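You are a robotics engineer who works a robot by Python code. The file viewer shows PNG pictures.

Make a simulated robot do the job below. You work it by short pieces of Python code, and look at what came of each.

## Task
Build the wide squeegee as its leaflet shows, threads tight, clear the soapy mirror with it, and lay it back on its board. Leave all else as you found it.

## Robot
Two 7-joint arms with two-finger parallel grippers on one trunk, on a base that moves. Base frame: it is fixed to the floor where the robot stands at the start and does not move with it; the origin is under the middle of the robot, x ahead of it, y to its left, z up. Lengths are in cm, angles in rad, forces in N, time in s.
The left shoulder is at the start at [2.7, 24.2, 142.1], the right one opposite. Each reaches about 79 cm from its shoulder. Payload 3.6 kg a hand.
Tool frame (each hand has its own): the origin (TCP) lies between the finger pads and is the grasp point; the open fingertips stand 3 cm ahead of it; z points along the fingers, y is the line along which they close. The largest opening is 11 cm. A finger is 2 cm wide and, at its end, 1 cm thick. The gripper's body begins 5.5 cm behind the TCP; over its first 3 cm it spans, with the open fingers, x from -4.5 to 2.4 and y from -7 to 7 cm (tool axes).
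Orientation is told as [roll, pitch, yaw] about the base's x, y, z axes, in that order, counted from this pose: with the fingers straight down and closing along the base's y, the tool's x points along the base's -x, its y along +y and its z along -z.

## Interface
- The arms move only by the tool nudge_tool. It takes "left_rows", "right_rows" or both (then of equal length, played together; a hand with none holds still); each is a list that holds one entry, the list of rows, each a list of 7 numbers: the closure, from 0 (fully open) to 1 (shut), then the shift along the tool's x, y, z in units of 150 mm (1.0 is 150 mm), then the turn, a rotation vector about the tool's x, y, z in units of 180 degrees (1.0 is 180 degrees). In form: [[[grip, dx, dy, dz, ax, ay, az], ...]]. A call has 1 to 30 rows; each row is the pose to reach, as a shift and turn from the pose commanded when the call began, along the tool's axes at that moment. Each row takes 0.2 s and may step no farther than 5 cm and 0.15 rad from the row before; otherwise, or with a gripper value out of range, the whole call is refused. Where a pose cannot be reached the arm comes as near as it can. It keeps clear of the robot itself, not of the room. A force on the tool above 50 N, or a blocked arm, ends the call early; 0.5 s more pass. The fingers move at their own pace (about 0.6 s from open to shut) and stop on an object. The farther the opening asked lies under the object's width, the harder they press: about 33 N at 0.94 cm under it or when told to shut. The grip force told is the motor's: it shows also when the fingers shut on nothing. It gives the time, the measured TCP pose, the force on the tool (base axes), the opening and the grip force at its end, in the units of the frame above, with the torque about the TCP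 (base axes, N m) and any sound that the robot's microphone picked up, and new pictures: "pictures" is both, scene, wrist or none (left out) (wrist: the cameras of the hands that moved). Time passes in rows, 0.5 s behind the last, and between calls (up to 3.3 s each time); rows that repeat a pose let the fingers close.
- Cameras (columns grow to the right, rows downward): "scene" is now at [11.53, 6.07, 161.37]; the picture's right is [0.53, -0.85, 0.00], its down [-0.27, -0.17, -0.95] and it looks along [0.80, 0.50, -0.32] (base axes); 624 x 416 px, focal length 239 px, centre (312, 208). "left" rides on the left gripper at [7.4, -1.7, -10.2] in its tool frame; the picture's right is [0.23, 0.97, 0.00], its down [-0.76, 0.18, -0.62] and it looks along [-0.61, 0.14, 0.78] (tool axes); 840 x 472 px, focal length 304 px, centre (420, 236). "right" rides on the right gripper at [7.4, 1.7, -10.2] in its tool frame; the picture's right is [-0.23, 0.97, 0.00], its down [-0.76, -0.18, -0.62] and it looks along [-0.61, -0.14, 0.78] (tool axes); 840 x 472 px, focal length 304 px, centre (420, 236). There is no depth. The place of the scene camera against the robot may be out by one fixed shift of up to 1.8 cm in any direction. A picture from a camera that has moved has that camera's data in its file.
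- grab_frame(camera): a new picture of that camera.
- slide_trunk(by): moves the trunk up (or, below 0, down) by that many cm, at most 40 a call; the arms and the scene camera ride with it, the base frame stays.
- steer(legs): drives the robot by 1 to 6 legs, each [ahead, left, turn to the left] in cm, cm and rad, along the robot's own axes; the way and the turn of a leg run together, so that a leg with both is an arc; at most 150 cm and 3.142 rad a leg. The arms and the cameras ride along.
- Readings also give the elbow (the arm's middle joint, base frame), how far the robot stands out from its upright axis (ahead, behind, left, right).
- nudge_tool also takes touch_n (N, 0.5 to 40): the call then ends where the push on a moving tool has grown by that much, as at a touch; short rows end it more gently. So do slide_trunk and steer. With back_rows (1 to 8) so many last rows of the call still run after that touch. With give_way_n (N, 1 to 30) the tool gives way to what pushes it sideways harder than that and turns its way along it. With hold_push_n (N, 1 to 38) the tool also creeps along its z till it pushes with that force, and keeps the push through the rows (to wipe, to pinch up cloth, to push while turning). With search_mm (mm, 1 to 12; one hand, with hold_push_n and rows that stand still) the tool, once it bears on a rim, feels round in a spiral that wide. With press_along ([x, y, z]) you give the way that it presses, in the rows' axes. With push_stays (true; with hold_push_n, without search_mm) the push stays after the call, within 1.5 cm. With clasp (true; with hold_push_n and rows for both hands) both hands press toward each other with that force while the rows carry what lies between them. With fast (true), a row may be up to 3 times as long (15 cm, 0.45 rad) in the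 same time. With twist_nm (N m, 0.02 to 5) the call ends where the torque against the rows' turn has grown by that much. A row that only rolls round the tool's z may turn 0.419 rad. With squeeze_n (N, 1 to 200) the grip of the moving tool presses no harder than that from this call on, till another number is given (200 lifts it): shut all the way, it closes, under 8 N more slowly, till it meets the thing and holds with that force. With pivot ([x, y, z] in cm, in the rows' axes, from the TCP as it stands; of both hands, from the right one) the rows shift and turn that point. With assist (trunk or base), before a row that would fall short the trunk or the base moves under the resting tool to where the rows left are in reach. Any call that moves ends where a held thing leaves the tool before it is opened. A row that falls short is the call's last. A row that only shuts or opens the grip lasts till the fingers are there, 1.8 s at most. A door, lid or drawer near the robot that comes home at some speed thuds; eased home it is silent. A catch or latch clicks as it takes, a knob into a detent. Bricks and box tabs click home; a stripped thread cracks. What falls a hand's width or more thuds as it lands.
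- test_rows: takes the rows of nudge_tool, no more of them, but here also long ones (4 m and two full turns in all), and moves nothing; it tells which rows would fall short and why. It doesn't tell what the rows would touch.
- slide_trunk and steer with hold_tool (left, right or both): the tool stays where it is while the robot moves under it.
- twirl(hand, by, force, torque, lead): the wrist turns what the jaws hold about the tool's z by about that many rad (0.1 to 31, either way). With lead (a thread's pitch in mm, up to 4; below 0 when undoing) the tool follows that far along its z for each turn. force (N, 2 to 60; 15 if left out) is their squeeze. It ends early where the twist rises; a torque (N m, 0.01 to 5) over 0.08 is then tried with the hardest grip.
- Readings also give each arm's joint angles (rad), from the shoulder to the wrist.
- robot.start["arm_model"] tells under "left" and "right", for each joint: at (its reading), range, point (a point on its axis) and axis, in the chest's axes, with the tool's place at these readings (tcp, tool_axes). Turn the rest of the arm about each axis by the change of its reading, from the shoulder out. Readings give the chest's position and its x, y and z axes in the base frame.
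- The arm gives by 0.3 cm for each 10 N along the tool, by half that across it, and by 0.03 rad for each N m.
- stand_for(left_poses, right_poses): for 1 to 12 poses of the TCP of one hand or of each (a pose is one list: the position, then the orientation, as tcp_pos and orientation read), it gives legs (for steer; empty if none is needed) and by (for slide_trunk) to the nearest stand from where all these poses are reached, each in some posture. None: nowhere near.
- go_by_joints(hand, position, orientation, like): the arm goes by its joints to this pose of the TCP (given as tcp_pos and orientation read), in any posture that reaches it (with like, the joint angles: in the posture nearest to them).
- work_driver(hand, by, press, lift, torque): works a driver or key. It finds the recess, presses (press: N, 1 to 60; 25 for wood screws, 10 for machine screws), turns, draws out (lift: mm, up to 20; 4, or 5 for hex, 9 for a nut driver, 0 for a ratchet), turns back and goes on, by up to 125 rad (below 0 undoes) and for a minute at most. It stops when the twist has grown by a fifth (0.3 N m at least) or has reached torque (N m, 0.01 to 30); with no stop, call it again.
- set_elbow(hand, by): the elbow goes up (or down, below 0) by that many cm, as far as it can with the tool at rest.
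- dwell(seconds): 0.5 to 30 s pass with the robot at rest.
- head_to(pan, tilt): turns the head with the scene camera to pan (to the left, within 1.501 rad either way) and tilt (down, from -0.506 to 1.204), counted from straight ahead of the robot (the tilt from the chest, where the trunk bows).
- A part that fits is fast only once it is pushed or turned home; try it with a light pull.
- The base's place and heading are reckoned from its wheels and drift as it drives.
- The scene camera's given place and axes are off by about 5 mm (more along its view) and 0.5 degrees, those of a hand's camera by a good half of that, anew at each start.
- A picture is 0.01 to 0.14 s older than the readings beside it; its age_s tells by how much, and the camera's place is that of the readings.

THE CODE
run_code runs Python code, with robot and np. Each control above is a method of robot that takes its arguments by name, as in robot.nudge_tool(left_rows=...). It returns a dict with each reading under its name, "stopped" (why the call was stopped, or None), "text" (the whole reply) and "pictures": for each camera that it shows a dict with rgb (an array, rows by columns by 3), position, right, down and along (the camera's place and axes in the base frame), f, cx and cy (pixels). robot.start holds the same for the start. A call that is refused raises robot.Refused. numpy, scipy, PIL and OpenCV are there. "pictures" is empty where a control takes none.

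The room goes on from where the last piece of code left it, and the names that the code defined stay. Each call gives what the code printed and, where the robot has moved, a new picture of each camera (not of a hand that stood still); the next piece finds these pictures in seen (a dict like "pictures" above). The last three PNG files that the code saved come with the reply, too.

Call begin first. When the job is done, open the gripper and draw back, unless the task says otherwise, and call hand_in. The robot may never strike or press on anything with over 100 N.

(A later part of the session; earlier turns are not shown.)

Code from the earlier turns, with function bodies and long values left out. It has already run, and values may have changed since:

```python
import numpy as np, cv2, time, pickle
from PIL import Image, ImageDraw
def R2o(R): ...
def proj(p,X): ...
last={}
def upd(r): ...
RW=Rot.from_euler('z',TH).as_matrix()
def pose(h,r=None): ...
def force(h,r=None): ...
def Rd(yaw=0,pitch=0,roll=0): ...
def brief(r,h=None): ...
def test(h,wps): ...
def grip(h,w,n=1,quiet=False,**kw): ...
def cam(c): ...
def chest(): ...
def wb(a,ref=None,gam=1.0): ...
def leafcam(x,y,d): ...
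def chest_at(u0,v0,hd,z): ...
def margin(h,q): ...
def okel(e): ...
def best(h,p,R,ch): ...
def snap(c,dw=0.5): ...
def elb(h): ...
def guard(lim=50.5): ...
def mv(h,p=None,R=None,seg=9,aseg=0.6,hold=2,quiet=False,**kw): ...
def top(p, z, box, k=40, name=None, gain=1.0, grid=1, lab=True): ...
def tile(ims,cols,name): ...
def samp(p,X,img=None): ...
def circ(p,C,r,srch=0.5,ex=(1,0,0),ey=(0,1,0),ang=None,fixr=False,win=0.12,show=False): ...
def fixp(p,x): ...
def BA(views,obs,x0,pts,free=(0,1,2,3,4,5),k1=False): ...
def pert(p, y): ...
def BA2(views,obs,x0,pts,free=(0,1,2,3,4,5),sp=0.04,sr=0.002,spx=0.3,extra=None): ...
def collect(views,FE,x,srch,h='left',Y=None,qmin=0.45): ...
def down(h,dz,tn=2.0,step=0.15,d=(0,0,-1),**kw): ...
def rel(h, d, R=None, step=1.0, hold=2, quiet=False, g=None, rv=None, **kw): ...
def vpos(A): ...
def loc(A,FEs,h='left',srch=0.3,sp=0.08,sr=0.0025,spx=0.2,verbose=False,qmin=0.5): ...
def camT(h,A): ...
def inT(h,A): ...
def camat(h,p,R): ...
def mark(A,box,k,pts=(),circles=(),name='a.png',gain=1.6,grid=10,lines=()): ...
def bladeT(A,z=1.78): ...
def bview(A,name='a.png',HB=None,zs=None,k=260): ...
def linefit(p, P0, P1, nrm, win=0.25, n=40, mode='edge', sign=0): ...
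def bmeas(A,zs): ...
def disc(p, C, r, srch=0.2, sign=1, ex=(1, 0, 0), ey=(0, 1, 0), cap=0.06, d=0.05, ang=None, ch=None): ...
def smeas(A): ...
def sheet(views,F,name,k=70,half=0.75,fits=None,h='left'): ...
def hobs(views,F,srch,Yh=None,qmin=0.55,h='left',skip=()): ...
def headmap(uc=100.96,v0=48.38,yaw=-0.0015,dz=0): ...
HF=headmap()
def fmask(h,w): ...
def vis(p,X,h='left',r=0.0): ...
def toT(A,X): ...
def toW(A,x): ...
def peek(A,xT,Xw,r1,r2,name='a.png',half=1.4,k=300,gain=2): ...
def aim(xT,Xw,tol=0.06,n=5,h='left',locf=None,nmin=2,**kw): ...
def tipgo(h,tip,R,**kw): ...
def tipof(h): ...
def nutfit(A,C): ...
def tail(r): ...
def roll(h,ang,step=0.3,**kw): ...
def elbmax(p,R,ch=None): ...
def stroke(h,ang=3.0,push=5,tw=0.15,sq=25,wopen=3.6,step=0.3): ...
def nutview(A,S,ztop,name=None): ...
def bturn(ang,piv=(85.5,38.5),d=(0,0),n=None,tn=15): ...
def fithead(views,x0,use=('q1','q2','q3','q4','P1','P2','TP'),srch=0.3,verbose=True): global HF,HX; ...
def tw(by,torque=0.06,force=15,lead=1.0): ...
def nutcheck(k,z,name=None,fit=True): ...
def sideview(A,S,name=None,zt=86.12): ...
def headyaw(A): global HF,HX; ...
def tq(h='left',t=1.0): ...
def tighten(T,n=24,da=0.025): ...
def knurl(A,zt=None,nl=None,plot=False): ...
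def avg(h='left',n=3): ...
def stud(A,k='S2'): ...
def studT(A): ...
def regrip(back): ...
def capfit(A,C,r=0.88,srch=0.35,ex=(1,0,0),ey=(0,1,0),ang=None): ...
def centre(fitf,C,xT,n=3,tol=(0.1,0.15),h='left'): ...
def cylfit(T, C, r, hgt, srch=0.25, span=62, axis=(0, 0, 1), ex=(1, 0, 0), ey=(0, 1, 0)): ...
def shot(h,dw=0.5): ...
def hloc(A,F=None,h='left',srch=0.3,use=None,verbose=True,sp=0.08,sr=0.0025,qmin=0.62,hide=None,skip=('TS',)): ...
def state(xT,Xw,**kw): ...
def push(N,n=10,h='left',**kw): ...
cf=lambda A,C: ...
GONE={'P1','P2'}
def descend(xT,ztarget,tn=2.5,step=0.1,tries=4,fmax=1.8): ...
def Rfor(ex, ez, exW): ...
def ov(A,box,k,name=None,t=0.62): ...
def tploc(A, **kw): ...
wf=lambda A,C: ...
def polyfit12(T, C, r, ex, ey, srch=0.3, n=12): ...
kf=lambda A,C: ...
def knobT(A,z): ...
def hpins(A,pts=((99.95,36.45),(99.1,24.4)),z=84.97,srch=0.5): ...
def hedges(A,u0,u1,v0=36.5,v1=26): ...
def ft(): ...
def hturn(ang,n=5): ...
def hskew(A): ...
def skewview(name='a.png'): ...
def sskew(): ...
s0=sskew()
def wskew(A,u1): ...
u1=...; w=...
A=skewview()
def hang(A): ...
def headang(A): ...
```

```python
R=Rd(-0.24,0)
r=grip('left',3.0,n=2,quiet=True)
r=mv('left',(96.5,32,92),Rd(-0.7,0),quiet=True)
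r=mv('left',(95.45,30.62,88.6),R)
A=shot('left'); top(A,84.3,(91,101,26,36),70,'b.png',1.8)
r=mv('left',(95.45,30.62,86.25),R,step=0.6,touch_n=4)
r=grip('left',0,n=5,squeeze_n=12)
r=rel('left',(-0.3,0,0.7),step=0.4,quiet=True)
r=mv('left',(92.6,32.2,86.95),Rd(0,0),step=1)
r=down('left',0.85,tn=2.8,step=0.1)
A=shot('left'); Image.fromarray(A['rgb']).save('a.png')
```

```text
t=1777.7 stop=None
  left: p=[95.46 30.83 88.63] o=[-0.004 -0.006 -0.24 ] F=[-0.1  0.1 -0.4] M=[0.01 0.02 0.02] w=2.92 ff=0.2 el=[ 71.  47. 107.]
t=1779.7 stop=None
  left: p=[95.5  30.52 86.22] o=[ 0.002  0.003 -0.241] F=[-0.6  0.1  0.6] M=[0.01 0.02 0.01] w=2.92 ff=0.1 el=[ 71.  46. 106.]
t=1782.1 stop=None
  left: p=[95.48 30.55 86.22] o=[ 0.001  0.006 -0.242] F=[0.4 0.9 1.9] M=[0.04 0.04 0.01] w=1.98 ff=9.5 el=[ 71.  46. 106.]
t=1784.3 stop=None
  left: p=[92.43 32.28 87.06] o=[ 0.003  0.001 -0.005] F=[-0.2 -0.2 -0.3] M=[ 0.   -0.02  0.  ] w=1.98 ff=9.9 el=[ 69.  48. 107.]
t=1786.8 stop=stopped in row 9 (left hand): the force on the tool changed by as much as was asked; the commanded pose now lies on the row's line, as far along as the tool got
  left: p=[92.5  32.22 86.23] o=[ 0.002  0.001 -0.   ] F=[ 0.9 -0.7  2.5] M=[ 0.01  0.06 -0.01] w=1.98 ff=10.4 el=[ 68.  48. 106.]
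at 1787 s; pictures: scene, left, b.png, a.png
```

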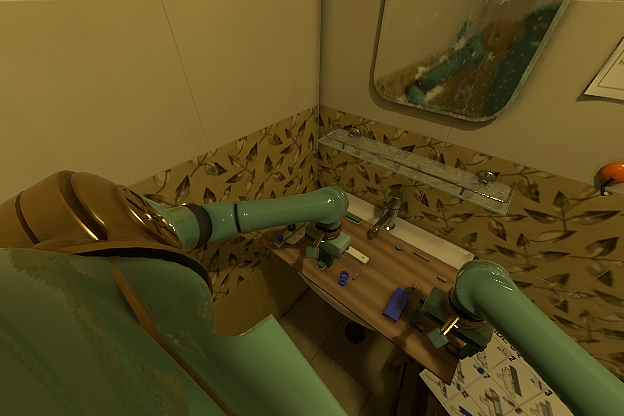

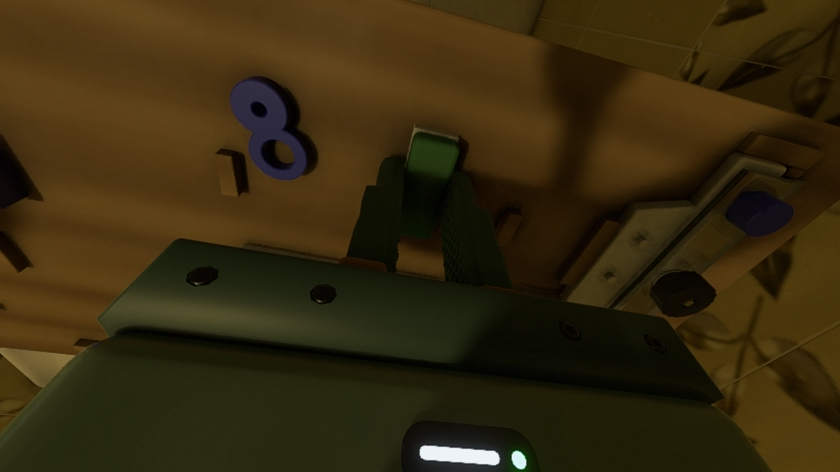

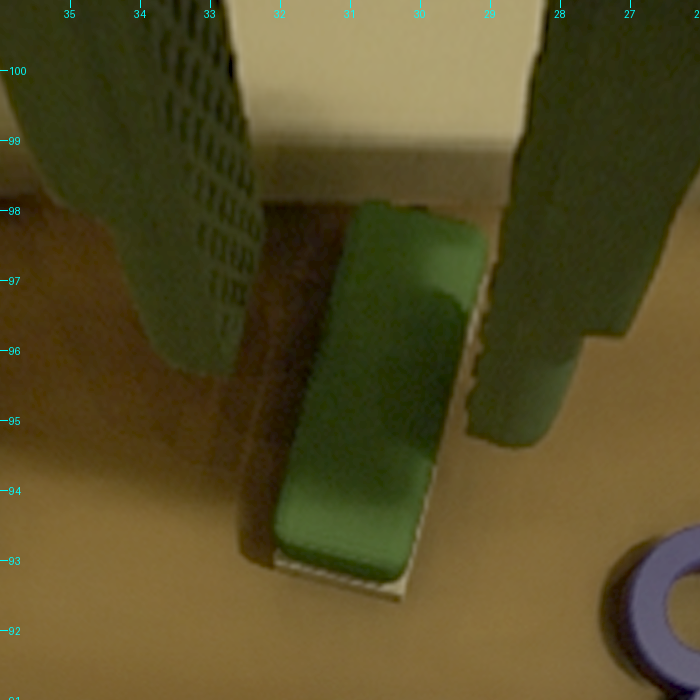

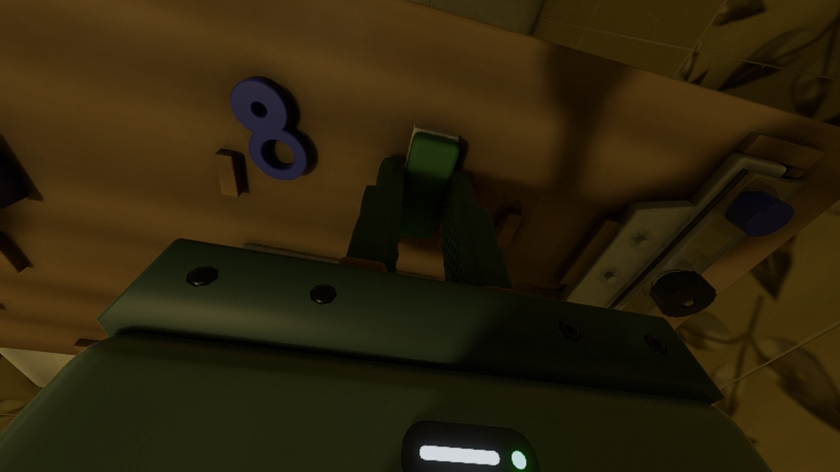

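```python
r=rel('left',(0,0,0.05),quiet=True)
r=grip('left',3.2,n=3,quiet=True)
r=rel('left',(0,0,3.2),step=1.2,quiet=True); W0=shot('left')
R=Rd(-np.pi/2,0)
r=grip('left',6.6,n=2,quiet=True)
r=mv('left',(92.45,28,90),R,quiet=True); W1=shot('left')
r=mv('left',(92.45,32.3,88.3),R); W2=avg()
def boxlines(C,yaw,L,W,z):
    e=np.array([np.cos(yaw),np.sin(yaw),0]); f=np.array([-np.sin(yaw),np.cos(yaw),0]); C=np.r_[C[:2],z]
    return [C+a*e*L/2+b*f*W/2 for a,b in((1,1),(1,-1),(-1,-1),(-1,1),(1,1))]
ims=[]
for a in(W0,W1,W2):
    u,v=proj(a,(92.5,32.3,83.6)).astype(int)
    ims.append(mark(a,(u-75,v-60,u+75,v+60),5,name=None,gain=2.2,grid=10,pts=[(p,c) for z,c in((82.9,'red'),(83.4,'yellow'),(84.3,'cyan')) for p in boxlines((92.5,32.3),0,5.0,2.0,z)]))
tile(ims,2,'a.png')
```

```text
t=1797.0 stop=None
  left: p=[92.36 32.35 88.4 ] o=[-0.    -0.004 -1.573] F=[-0.4  0.4 -0.7] M=[0.02 0.03 0.02] w=6.56 ff=0.0 el=[ 68.  49. 107.]
at 1799 s; pictures: scene, left, a.png
```

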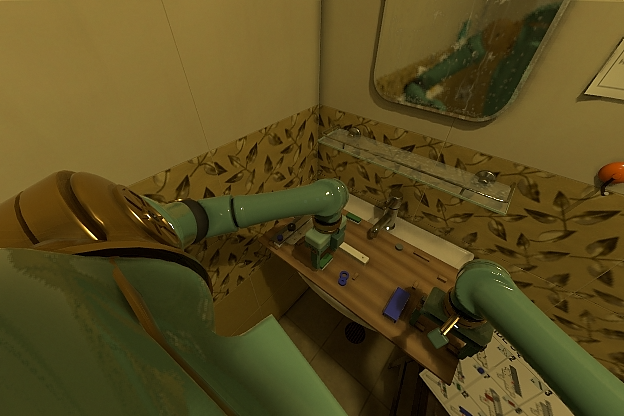

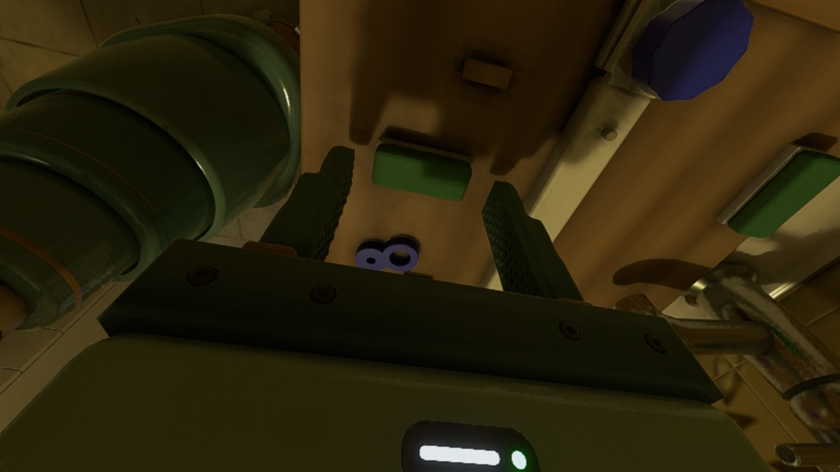

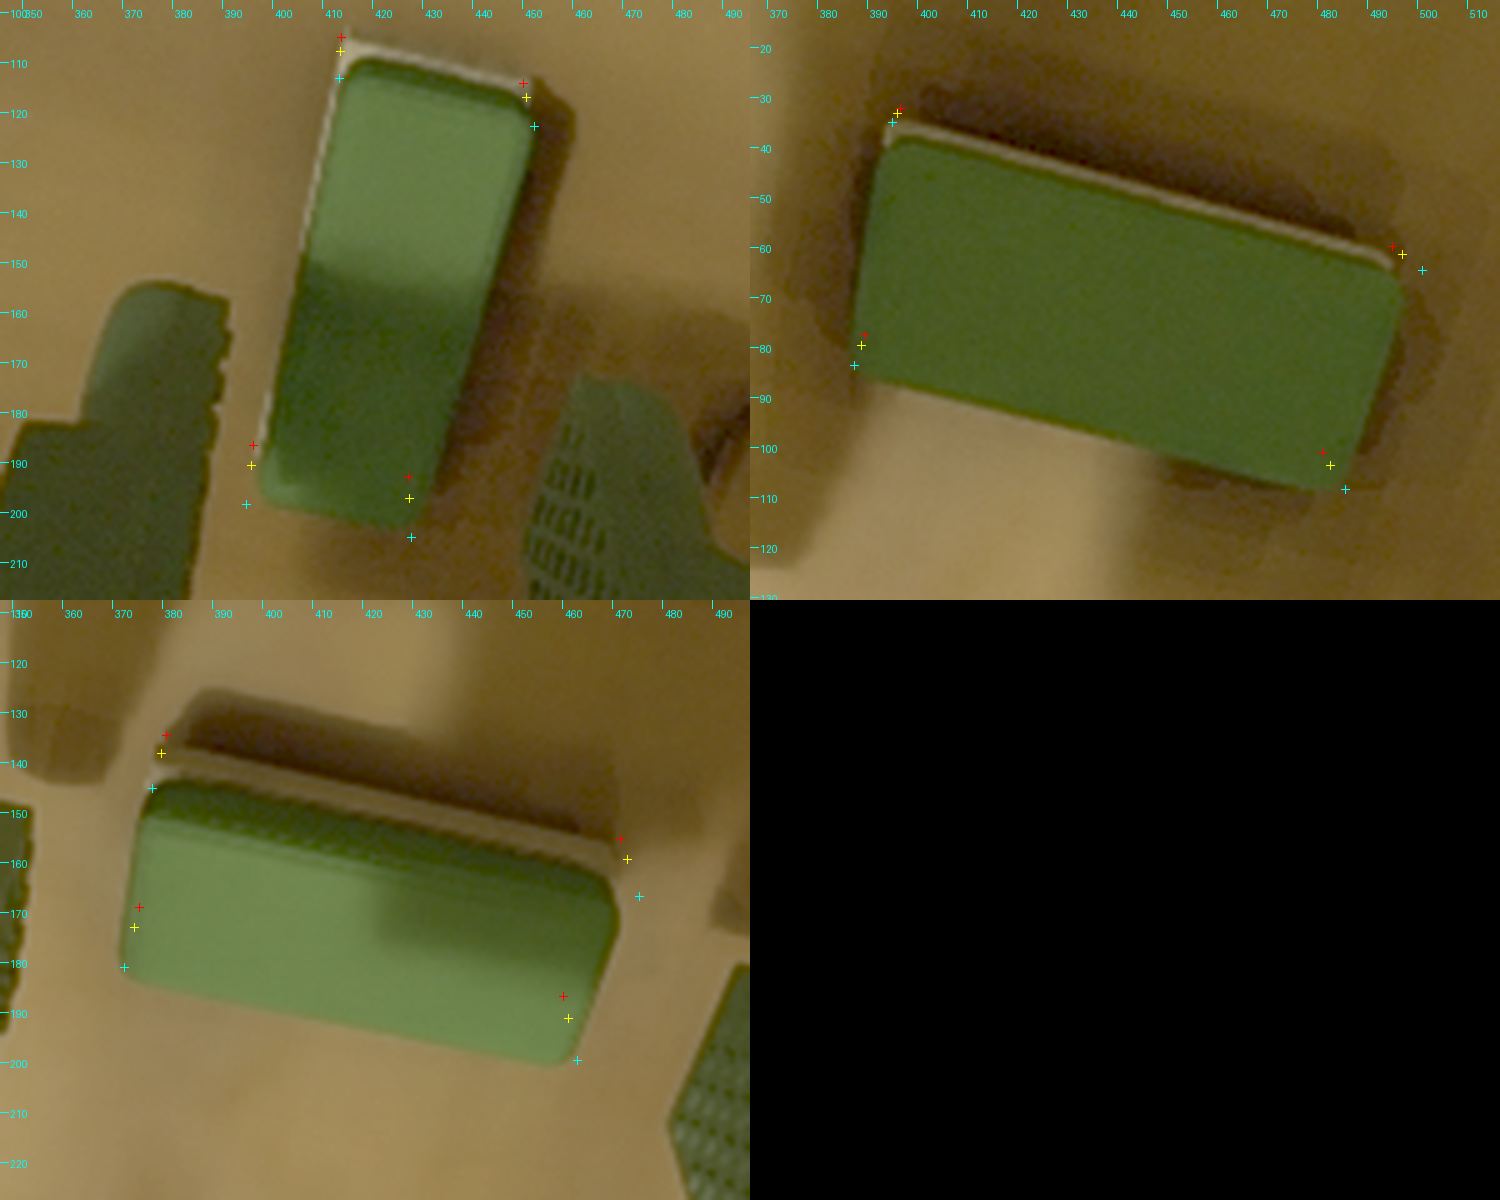

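```python
r=mv('left',(92.35,32.2,86.15),R,step=0.6,touch_n=4)
r=grip('left',0,n=6,squeeze_n=18); A0=avg(); zb=A0['tp'][2]-82.9
def padedge(T,zb,x0=1.0,ex=(1,0,0),O=(0,0,0),sign=0,win=0.35):
    ex=np.array(ex,float); P=np.array(O,float)+np.array([0,0,zb])+ex*x0
    x,q=linefit(T,P+np.array([0,-2.0,0]),P+np.array([0,2.1,0]),ex,win=win,sign=sign); return x0+x,q
print(zb,padedge(inT('left',A0),zb))
r=rel('left',(0,0,3.5),step=1.0,quiet=True)
A=avg(); T=inT('left',A); e1=padedge(T,zb); e2=padedge(T,zb-1.42,x0=-0.93); print(e1,e2)
xc=e1[0].mean()-1.0
pts=[(np.array([xc+a*1.0,0.08+b*2.5,zb-h]),c) for a in(-1,1) for b in(-1,1) for h,c in((0,'red'),(0.6,'yellow'),(1.45,'cyan'))]
mark(T,(350,125,500,240),7,pts=pts,gain=2.4)
```

```text
t=1800.3 stop=None
  left: p=[92.5  32.34 86.1 ] o=[-0.    -0.002 -1.573] F=[-0.7  0.7  0.8] M=[-0.03 -0.01  0.  ] w=6.56 ff=0.0 el=[ 68.  48. 106.]
t=1802.2 stop=None
  left: p=[92.52 32.3  86.11] o=[ 0.001 -0.003 -1.565] F=[ 0.4 -0.4  0.1] M=[-0.01  0.    0.01] w=4.94 ff=16.0 el=[ 68.  48. 106.]
3.134936936149046 (array([0.895, 0.901]), 1.0)
(array([0.651, 0.652]), 1.0) (array([-1.206, -1.192]), 1.0)
at 1807 s; pictures: scene, left, a.png
```

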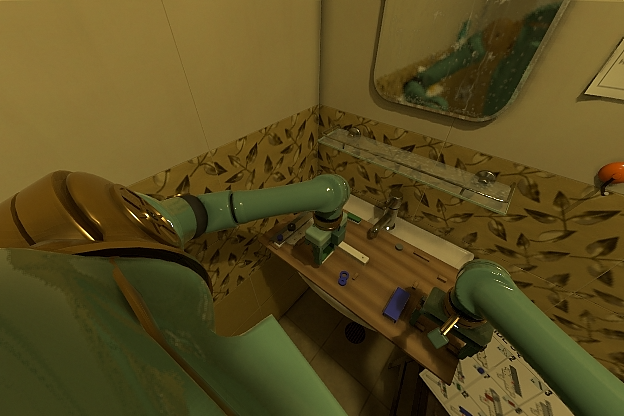

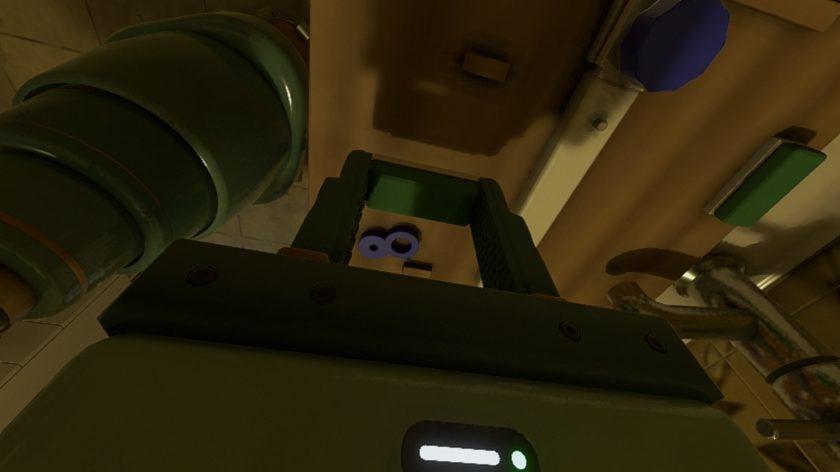

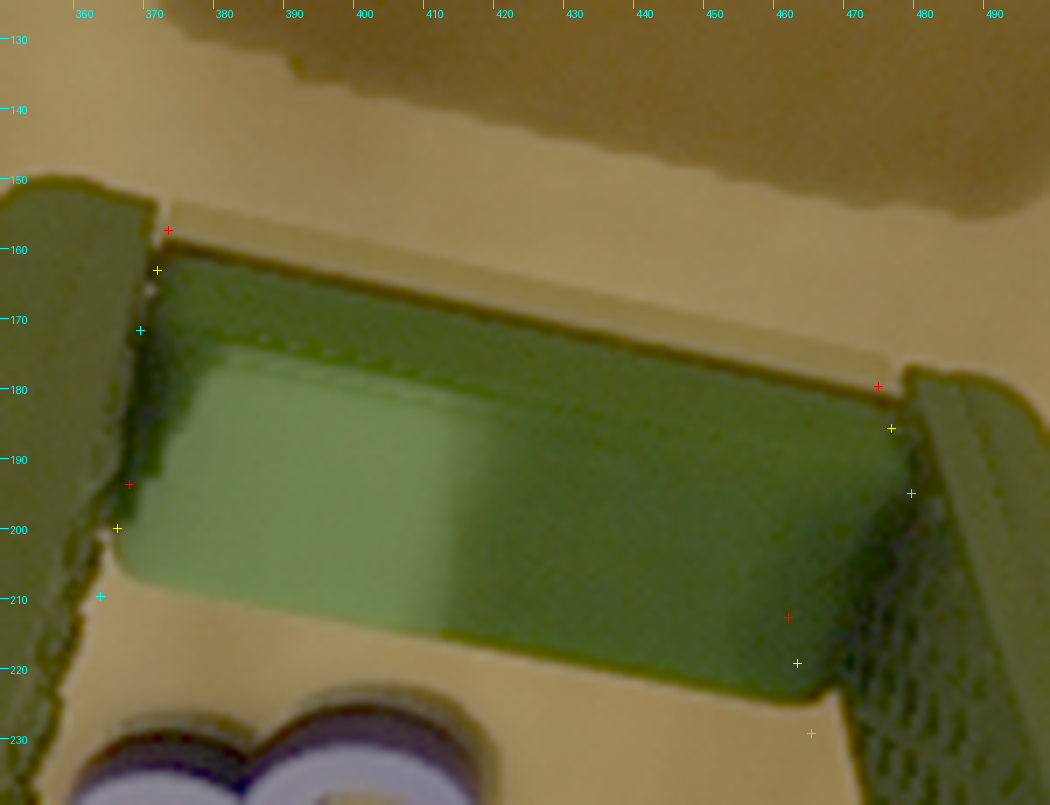

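```python
import inspect
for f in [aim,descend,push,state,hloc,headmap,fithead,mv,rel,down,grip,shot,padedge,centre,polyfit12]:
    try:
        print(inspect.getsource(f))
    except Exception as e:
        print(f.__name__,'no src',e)
print(pose('left')); print(HX); print(GONE)
```

```text
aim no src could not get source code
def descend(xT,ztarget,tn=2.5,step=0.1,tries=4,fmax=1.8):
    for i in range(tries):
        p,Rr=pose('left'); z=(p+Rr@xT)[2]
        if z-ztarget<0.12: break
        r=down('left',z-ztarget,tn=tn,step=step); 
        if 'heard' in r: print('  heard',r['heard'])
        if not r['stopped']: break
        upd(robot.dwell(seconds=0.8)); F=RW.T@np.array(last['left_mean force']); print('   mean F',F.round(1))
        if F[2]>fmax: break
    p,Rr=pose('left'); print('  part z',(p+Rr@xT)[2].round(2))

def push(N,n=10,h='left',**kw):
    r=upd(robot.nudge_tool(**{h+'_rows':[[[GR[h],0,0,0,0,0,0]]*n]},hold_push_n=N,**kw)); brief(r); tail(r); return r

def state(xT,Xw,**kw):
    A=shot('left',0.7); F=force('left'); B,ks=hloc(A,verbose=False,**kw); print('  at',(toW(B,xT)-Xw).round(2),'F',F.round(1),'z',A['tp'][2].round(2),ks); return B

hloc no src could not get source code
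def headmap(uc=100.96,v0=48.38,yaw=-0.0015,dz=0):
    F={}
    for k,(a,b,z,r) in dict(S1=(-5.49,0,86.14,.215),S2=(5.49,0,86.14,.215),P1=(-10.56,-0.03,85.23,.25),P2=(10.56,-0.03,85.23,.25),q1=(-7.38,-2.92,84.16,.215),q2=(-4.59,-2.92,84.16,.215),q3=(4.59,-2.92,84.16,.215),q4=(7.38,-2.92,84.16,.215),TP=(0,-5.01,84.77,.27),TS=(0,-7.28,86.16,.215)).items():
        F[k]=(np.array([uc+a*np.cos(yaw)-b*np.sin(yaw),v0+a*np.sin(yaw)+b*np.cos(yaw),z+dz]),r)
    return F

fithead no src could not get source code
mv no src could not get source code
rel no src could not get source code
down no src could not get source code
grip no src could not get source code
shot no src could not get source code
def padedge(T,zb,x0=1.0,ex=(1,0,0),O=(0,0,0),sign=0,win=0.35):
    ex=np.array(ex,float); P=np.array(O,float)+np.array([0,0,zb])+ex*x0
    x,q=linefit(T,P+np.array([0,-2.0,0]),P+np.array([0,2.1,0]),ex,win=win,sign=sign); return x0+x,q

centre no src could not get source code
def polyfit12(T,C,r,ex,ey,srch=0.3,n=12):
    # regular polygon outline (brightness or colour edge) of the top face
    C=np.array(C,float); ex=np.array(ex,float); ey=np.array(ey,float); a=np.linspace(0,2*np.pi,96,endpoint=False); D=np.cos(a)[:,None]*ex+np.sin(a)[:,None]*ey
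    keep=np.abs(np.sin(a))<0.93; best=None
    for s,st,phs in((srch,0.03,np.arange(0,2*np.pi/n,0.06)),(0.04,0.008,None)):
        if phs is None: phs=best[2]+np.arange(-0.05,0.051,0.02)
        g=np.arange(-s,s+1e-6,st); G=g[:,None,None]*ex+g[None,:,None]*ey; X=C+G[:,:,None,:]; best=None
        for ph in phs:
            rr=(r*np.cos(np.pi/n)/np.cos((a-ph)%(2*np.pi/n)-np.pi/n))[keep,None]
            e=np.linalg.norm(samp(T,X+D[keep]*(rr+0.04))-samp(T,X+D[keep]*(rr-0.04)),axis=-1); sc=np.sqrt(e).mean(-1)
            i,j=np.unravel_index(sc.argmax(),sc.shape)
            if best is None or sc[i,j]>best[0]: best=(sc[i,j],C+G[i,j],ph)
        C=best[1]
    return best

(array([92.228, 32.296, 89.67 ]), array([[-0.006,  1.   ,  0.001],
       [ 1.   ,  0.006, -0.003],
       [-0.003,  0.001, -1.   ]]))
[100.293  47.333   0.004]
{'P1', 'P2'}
at 1807 s; pictures: none, as the robot has not moved
```

```python
import glob,re
fs=sorted(glob.glob('h*.py'),key=lambda s:int(re.sub(r'\D','',s) or 0)); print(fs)
src={}
for f in fs:
    t=open(f).read()
    for m in re.finditer(r'^def (\w+)\(.*?(?=^\S|\Z)',t,flags=re.S|re.M):
        pass
    parts=re.split(r'(?m)^(?=\S)',t)
    for p in parts:
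        m=re.match(r'def (\w+)\(',p)
        if m: src[m.group(1)]=(f,p)
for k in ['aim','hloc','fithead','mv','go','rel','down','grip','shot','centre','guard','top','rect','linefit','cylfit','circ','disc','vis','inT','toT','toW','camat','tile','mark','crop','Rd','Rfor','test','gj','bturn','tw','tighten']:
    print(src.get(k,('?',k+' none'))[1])
```

```text
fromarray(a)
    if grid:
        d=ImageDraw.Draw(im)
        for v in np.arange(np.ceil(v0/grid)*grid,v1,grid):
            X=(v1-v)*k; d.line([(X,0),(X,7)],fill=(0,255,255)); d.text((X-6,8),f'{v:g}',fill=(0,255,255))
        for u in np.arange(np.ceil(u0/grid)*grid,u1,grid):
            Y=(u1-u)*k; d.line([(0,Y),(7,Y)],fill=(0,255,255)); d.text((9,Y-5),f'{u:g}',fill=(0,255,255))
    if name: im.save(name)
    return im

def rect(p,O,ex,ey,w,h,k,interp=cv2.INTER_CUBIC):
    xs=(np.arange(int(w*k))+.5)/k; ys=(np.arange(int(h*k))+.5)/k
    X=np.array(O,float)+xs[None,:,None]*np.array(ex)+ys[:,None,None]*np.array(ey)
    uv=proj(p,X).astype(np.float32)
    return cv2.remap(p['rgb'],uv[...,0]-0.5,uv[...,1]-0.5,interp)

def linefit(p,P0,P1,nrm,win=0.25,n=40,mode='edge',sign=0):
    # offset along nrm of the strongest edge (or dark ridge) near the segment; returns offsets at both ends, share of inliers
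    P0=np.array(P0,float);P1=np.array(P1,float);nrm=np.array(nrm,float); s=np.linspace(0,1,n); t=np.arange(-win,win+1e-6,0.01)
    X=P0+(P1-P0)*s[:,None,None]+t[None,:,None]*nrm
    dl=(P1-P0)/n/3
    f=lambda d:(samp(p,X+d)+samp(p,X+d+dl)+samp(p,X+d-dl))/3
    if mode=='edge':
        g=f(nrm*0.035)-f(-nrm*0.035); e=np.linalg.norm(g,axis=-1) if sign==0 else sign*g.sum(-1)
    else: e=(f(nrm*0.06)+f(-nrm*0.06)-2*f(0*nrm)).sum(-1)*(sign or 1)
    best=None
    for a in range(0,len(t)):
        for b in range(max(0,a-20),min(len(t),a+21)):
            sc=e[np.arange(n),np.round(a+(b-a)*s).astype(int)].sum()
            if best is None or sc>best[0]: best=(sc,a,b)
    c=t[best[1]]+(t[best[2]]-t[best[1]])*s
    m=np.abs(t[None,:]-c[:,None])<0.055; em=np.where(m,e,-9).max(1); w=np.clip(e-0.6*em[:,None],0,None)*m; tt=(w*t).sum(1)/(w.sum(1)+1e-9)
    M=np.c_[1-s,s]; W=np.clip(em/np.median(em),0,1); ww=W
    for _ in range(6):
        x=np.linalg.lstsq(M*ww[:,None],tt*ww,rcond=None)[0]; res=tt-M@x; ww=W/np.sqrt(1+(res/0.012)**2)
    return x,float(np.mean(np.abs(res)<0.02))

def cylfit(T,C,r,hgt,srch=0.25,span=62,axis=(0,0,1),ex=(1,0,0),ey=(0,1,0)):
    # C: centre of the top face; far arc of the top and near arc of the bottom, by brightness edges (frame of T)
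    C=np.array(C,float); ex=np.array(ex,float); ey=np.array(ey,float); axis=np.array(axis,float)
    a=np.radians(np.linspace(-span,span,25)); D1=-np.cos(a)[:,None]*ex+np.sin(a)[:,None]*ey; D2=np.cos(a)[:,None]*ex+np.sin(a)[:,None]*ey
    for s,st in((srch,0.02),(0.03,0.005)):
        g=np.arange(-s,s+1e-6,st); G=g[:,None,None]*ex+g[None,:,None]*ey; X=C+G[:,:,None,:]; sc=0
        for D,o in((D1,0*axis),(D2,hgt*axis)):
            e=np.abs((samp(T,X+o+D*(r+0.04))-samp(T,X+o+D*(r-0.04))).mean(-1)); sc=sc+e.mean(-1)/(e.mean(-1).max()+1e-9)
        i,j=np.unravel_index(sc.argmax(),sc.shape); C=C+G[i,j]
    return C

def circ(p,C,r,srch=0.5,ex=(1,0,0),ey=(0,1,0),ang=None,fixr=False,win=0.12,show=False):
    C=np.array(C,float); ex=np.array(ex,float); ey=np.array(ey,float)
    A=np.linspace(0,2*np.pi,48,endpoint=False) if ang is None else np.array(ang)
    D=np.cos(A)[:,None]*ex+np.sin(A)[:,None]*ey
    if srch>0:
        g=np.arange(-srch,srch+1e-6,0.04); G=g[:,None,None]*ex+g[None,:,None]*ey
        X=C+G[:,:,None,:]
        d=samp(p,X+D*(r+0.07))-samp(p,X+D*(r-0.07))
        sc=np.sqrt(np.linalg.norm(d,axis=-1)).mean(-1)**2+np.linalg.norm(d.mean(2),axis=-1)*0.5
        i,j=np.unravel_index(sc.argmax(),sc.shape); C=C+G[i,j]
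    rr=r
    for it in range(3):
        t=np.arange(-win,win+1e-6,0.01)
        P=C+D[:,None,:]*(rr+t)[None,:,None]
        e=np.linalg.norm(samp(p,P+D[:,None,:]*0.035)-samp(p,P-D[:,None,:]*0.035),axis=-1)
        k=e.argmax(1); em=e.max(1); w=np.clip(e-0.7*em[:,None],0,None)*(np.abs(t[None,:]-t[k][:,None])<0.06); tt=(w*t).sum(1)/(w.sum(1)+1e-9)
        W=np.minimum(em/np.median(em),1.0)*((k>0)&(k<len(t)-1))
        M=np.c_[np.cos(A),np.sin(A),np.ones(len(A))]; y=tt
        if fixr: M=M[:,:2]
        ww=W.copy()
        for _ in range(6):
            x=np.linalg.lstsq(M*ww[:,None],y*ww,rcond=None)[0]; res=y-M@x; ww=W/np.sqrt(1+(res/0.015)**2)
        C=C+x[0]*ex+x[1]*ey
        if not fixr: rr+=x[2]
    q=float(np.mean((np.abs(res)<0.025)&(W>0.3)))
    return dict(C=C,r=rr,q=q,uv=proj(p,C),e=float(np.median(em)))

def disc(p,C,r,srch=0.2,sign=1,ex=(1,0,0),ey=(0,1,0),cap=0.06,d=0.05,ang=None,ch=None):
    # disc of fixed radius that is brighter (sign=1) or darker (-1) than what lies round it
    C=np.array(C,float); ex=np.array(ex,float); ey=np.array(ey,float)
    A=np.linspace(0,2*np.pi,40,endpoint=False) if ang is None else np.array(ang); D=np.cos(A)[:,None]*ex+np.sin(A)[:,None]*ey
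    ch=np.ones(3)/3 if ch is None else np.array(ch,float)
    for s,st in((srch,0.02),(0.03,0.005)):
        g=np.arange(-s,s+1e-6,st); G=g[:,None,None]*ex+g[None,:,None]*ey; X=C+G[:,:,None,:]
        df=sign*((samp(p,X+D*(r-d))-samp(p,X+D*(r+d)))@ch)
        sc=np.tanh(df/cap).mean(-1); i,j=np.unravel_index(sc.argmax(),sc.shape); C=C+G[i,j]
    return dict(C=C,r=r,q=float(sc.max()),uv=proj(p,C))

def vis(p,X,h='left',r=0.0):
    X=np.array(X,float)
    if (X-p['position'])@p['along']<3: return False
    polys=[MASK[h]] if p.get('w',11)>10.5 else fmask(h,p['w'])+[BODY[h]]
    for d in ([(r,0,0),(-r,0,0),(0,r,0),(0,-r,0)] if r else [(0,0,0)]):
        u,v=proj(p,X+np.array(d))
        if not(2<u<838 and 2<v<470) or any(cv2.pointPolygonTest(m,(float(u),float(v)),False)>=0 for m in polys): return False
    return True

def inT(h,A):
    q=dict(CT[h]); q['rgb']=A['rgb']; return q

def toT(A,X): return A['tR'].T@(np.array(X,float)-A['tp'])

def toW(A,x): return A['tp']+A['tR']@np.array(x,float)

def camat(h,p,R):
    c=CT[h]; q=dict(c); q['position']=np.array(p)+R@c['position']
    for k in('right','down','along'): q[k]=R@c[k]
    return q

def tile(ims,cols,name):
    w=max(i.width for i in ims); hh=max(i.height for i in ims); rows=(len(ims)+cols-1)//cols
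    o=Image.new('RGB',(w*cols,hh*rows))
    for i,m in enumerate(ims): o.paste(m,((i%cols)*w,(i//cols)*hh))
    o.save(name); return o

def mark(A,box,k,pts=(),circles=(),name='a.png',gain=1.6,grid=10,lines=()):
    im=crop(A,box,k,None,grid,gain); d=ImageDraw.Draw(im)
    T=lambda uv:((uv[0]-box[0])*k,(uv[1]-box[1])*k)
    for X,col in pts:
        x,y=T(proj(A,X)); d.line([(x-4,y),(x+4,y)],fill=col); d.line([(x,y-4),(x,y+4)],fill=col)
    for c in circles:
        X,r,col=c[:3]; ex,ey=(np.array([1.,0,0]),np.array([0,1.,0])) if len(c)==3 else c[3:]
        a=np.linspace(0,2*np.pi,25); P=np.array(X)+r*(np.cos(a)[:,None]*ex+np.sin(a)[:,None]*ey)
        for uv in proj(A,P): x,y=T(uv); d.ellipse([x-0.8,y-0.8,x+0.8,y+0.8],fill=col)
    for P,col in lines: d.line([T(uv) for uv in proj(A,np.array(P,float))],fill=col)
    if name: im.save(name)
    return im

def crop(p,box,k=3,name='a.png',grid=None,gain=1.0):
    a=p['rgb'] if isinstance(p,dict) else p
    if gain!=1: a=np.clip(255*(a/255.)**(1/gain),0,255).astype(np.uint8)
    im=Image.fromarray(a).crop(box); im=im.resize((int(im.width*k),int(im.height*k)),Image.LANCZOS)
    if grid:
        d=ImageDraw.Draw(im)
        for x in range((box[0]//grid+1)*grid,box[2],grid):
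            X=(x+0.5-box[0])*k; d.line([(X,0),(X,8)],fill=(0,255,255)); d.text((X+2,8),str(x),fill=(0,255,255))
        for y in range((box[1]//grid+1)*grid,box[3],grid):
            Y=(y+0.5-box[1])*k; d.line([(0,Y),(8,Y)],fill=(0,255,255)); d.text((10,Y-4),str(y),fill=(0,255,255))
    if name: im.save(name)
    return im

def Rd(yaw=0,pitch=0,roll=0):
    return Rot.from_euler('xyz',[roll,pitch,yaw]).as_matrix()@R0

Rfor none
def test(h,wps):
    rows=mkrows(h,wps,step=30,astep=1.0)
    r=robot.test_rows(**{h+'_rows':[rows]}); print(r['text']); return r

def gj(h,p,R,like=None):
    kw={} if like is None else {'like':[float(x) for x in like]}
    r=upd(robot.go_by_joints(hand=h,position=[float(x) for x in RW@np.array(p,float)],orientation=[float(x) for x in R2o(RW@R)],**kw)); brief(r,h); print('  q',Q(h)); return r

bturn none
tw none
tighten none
at 1807 s; pictures: none, as the robot has not moved
```

```python
xP=np.array([-0.10,0.08,3.135])
print('chest',chest() if callable(chest) else chest, 'elbow',elb('left').round(1))
Xq=(HF['q1'][0]+HF['q2'][0])/2; print(Xq)
Rp=Rd(-np.pi/2+HX[2],0)
tp=Xq+np.array([0,0,2.3])-Rp@xP; print(tp)
test('left',[(tp,Rp),(tp-np.array([0,0,2.8]),Rp)])
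A=shot('left'); Image.fromarray(A['rgb']).save('a.png')
S=cam('scene'); Image.fromarray(S['rgb']).resize((1248,832),Image.LANCZOS).save('b.png')
```

```text
chest (array([ 51.175,   3.775, 126.91 ]), array([[ 0.985,  0.152,  0.083],
       [-0.151,  0.988, -0.013],
       [-0.084,  0.   ,  0.996]])) elbow [ 68.7  49.4 108.1]
[94.319 44.39  84.16 ]
[94.239 44.49  89.595]
every row is in reach
at 1807 s; pictures: scene, a.png, b.png
```

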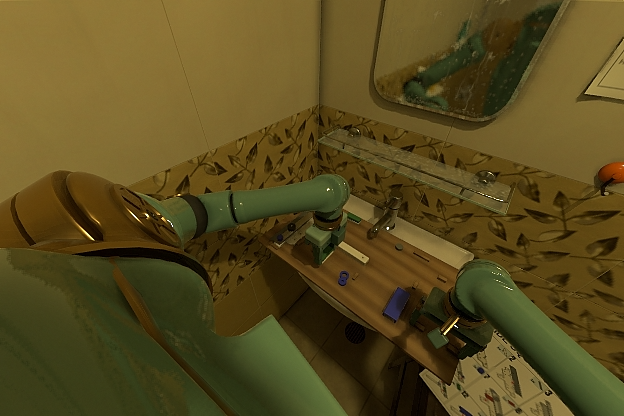

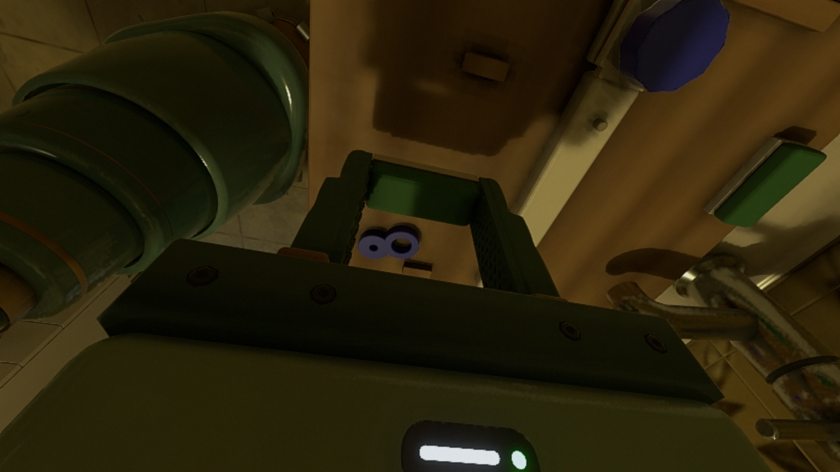

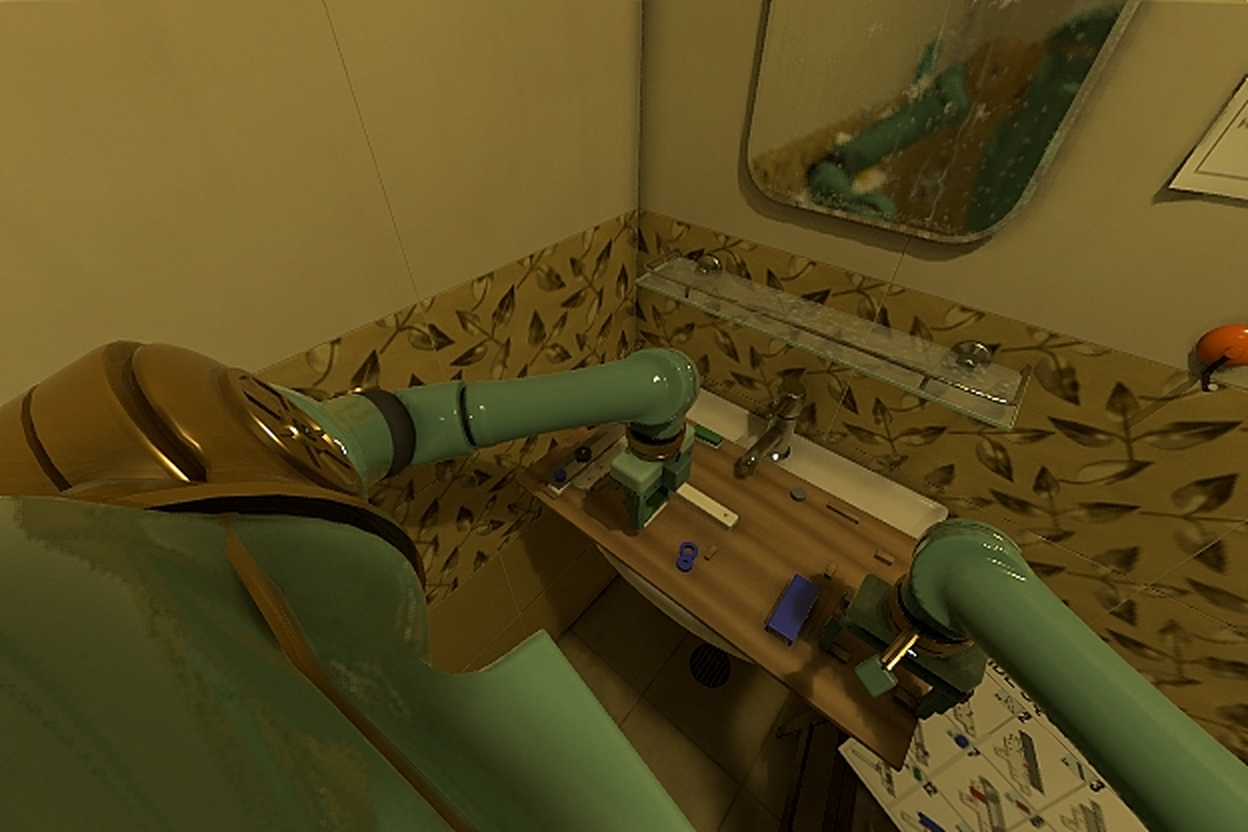

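```python
r=upd(robot.slide_trunk(by=4,hold_tool='both')); brief(r); print(chest()[0].round(1), elb('left').round(1), force('right').round(1))
mv('left',tp+np.array([0,0,0.6]),Rp,seg=6); print('elbow',elb('left').round(1))
A=shot('left'); B,ks=hloc(A,skip=('TS','TP')); print(toW(B,xP)-Xq)
mark(B,(220,0,720,330),2.4,pts=[(HF[k][0],(255,0,0)) for k in('q1','q2','q3','q4','S1','S2')],name='a.png',grid=20)
```

```text
t=1808.3 stop=None
  left: p=[92.35 32.1  89.53] o=[-0.001 -0.003 -1.565] F=[-0.9 -0.1 -0.4] M=[0.02 0.02 0.03] w=4.94 ff=16.2 el=[ 68.  48. 110.]
  right: p=[92.68  1.3  86.1 ] o=[0.003 0.002 0.001] F=[-0.6 -1.1  0.8] M=[0.04 0.08 0.13] w=9.57 ff=32.3 el=[ 74. -20. 112.]
[ 50.3   3.9 130.7] [ 67.8  47.6 109.9] [-0.6 -1.1  0.8]
t=1810.8 stop=None
  left: p=[94.25 44.5  90.2 ] o=[-0.001 -0.005 -1.574] F=[-0.2 -0.  -0.1] M=[-0.02  0.01  0.01] w=4.94 ff=15.9 el=[ 66.  51. 113.]
elbow [ 66.5  51.2 113.1]
   hloc [('S1', 0.9), ('S2', 0.3), ('q1', 0.2), ('q2', 0.7), ('q3', 0.4), ('q4', 0.4)] [-0.02  0.02 -0.06] [-0.5  2.2 -2.9]
[-0.02   0.011  2.828]
at 1811 s; pictures: scene, left, a.png
```

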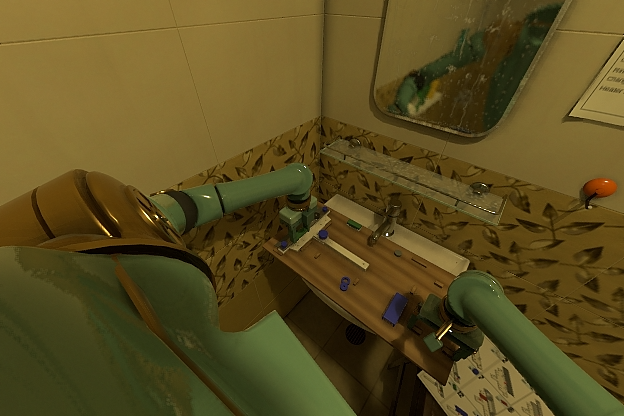

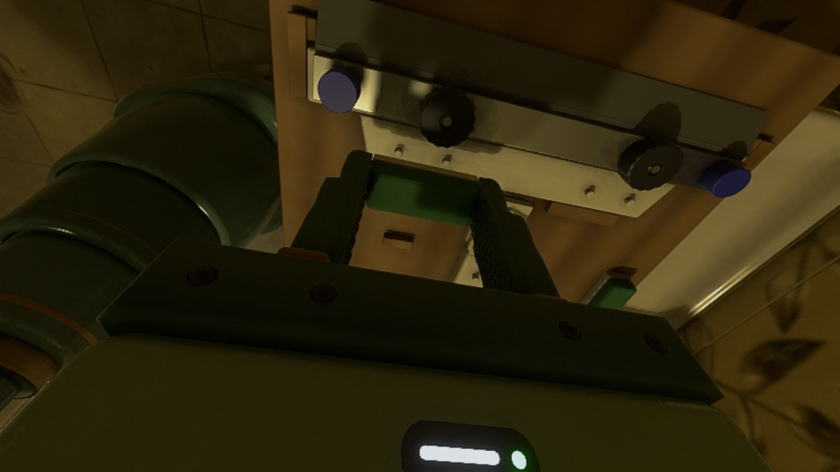

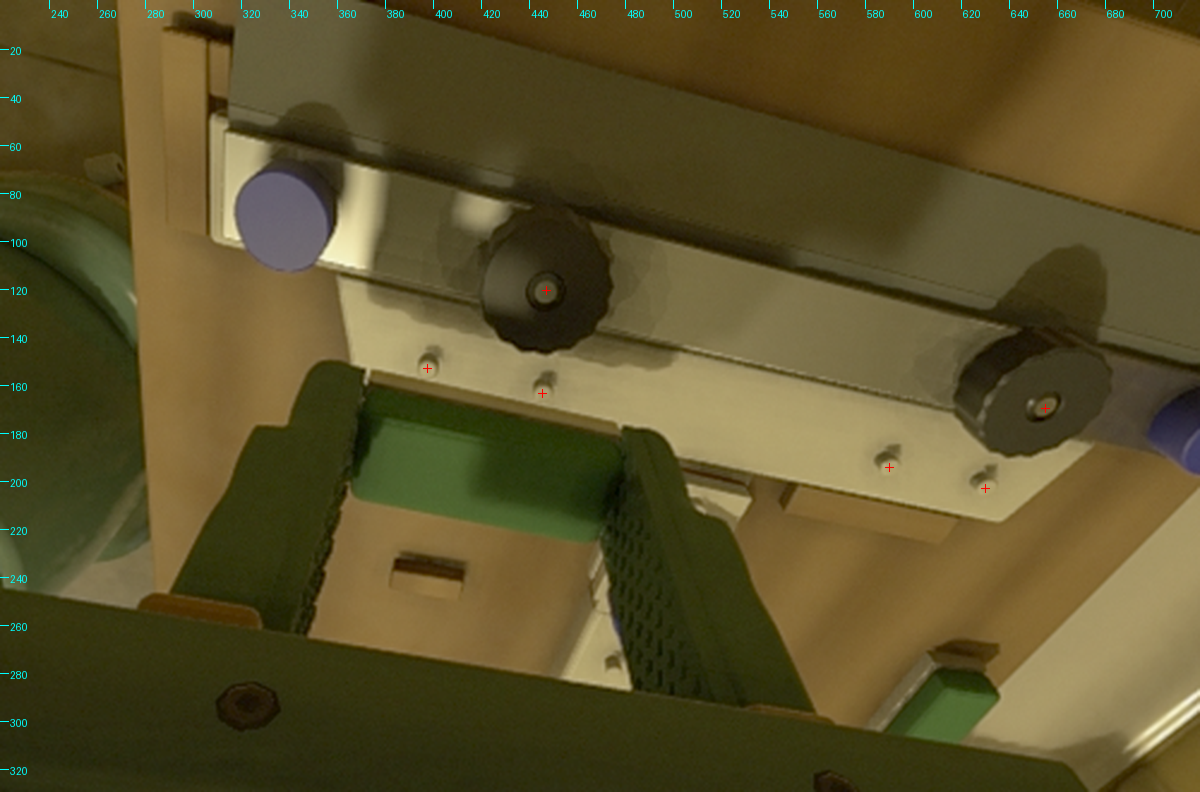

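```python
rel('left',[0,0,-1.6],quiet=True)
A,e,m=aim(xP,Xq+np.array([0,0,1.2]),tol=0.04,skip=('TS','TP'))
print('yaw err',R2o(A['tR'])[2]-(-np.pi/2+HX[2]))
rel('left',[0,0,-0.85],quiet=True)
GONE|={'q1','q2'}
B=state(xP,Xq,skip=('TS','TP'))
mark(B,(280,20,680,260),3,pts=[(HF[k][0],(255,0,0)) for k in('q1','q2','q3','q4','S1','S2')],name='a.png',grid=20)
```

```text
hloc [('S1', 0.9), ('S2', 0.2), ('q2', 4.0), ('q3', 0.1), ('q4', 0.3)] [-0.1   0.07  0.04] [-1.   1.4 -2.5]
  aim err [ 0.031 -0.004 -0.048] mean [ 0.031 -0.004 -0.048] o [-0.003 -0.007 -1.578]
   hloc [('S1', 1.0), ('S2', 0.2), ('q2', 4.4), ('q3', 0.2), ('q4', 0.2)] [-0.1   0.06  0.02] [-0.8  1.2 -1.9]
  aim err [ 0.021 -0.003 -0.043] mean [ 0.011 -0.001 -0.021] o [-0.002 -0.007 -1.577]
yaw err -0.010141180532591498
  at [ 0.01 -0.02  0.3 ] F [ 0.   0.4 -0.6] z 87.65 ['S1', 'S2', 'q3', 'q4']
at 1816 s; pictures: scene, left, a.png
```

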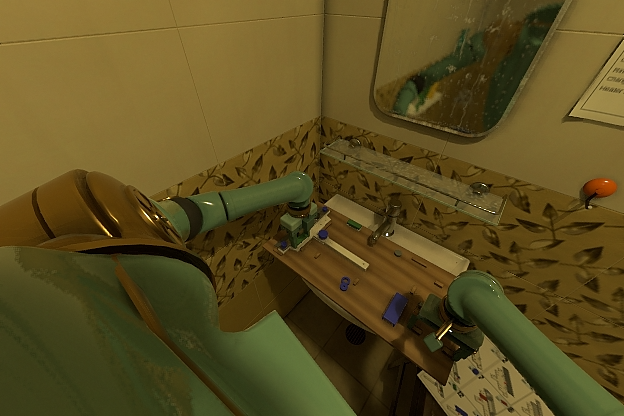

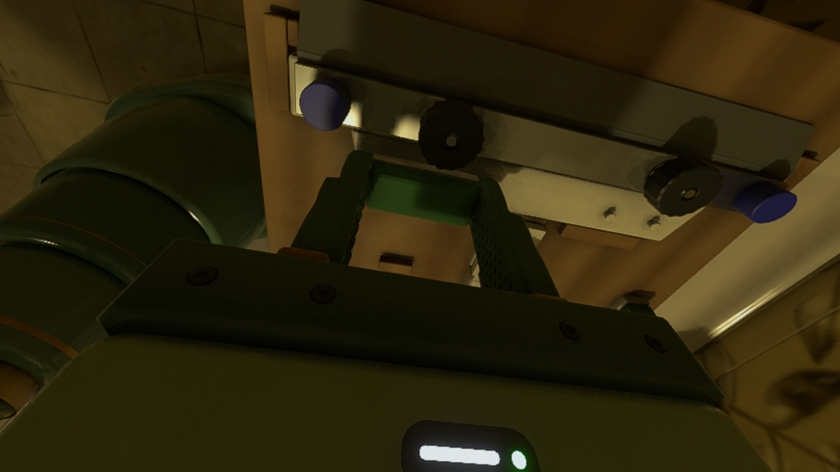

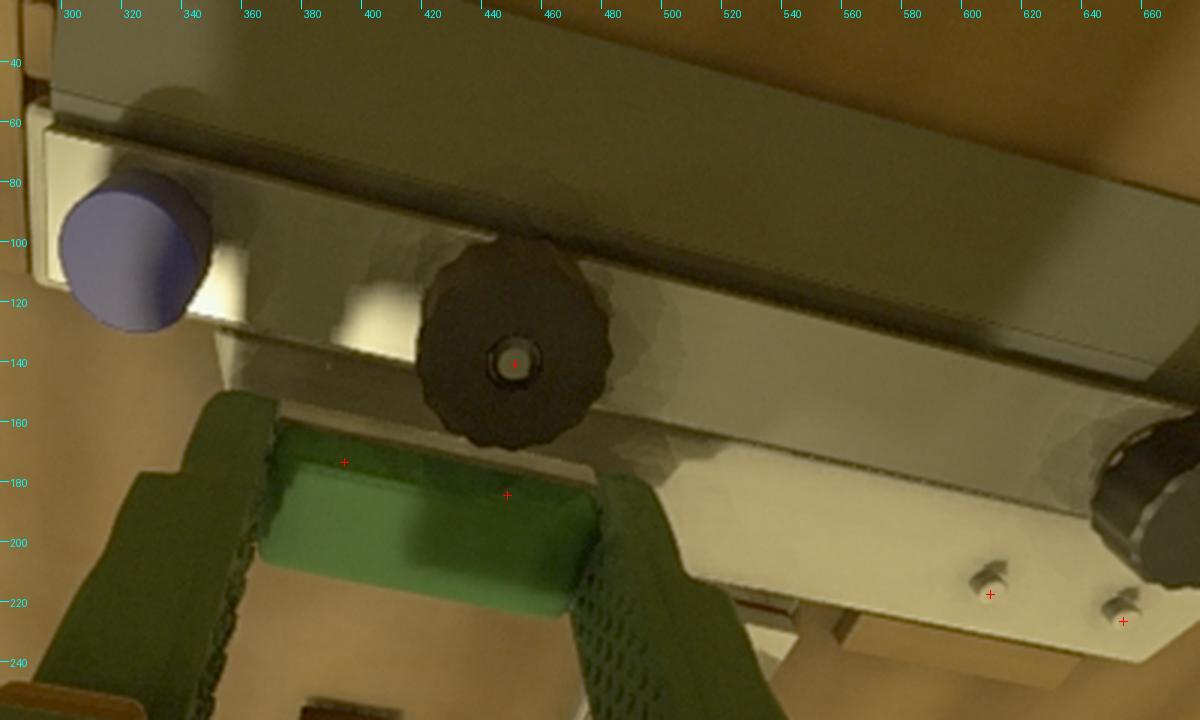

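```python
rel('left',[0,0.01,0],rv=[0,0,0.009],quiet=True)
descend(xP,83.6,tn=2.5)
B=state(xP,Xq,skip=('TS','TP'))
mark(B,(280,20,680,260),3,pts=[(HF[k][0],(255,0,0)) for k in('q1','q2','q3','q4','S1','S2')],name='a.png',grid=20)
```

```text
t=1818.2 stop=stopped in row 7 (left hand): the force on the tool changed by as much as was asked; the commanded pose now lies on the row's line, as far along as the tool got
  left: p=[94.33 44.55 87.24] o=[-0.002 -0.005 -1.565] F=[-0.   0.5 -1.1] M=[-0.03  0.03 -0.02] w=4.94 ff=16.1 el=[ 66.  50. 112.]
   mean F [0.  0.2 0. ]
t=1820.7 stop=stopped in row 5 (left hand): the force on the tool changed by as much as was asked; the commanded pose now lies on the row's line, as far along as the tool got heard=snap
  left: p=[94.43 44.46 86.84] o=[ 0.001 -0.005 -1.563] F=[-0.6 -0.2  0.3] M=[ 0.01 -0.03  0.01] w=4.94 ff=16.3 el=[ 66.  50. 112.]
  heard snap
   mean F [0.9 0.1 0.3]
  part z 83.71
  at [-0.   -0.03 -0.5 ] F [0.6 0.2 0.5] z 86.81 ['S1', 'S2', 'q3', 'q4']
at 1822 s; pictures: scene, left, a.png
```

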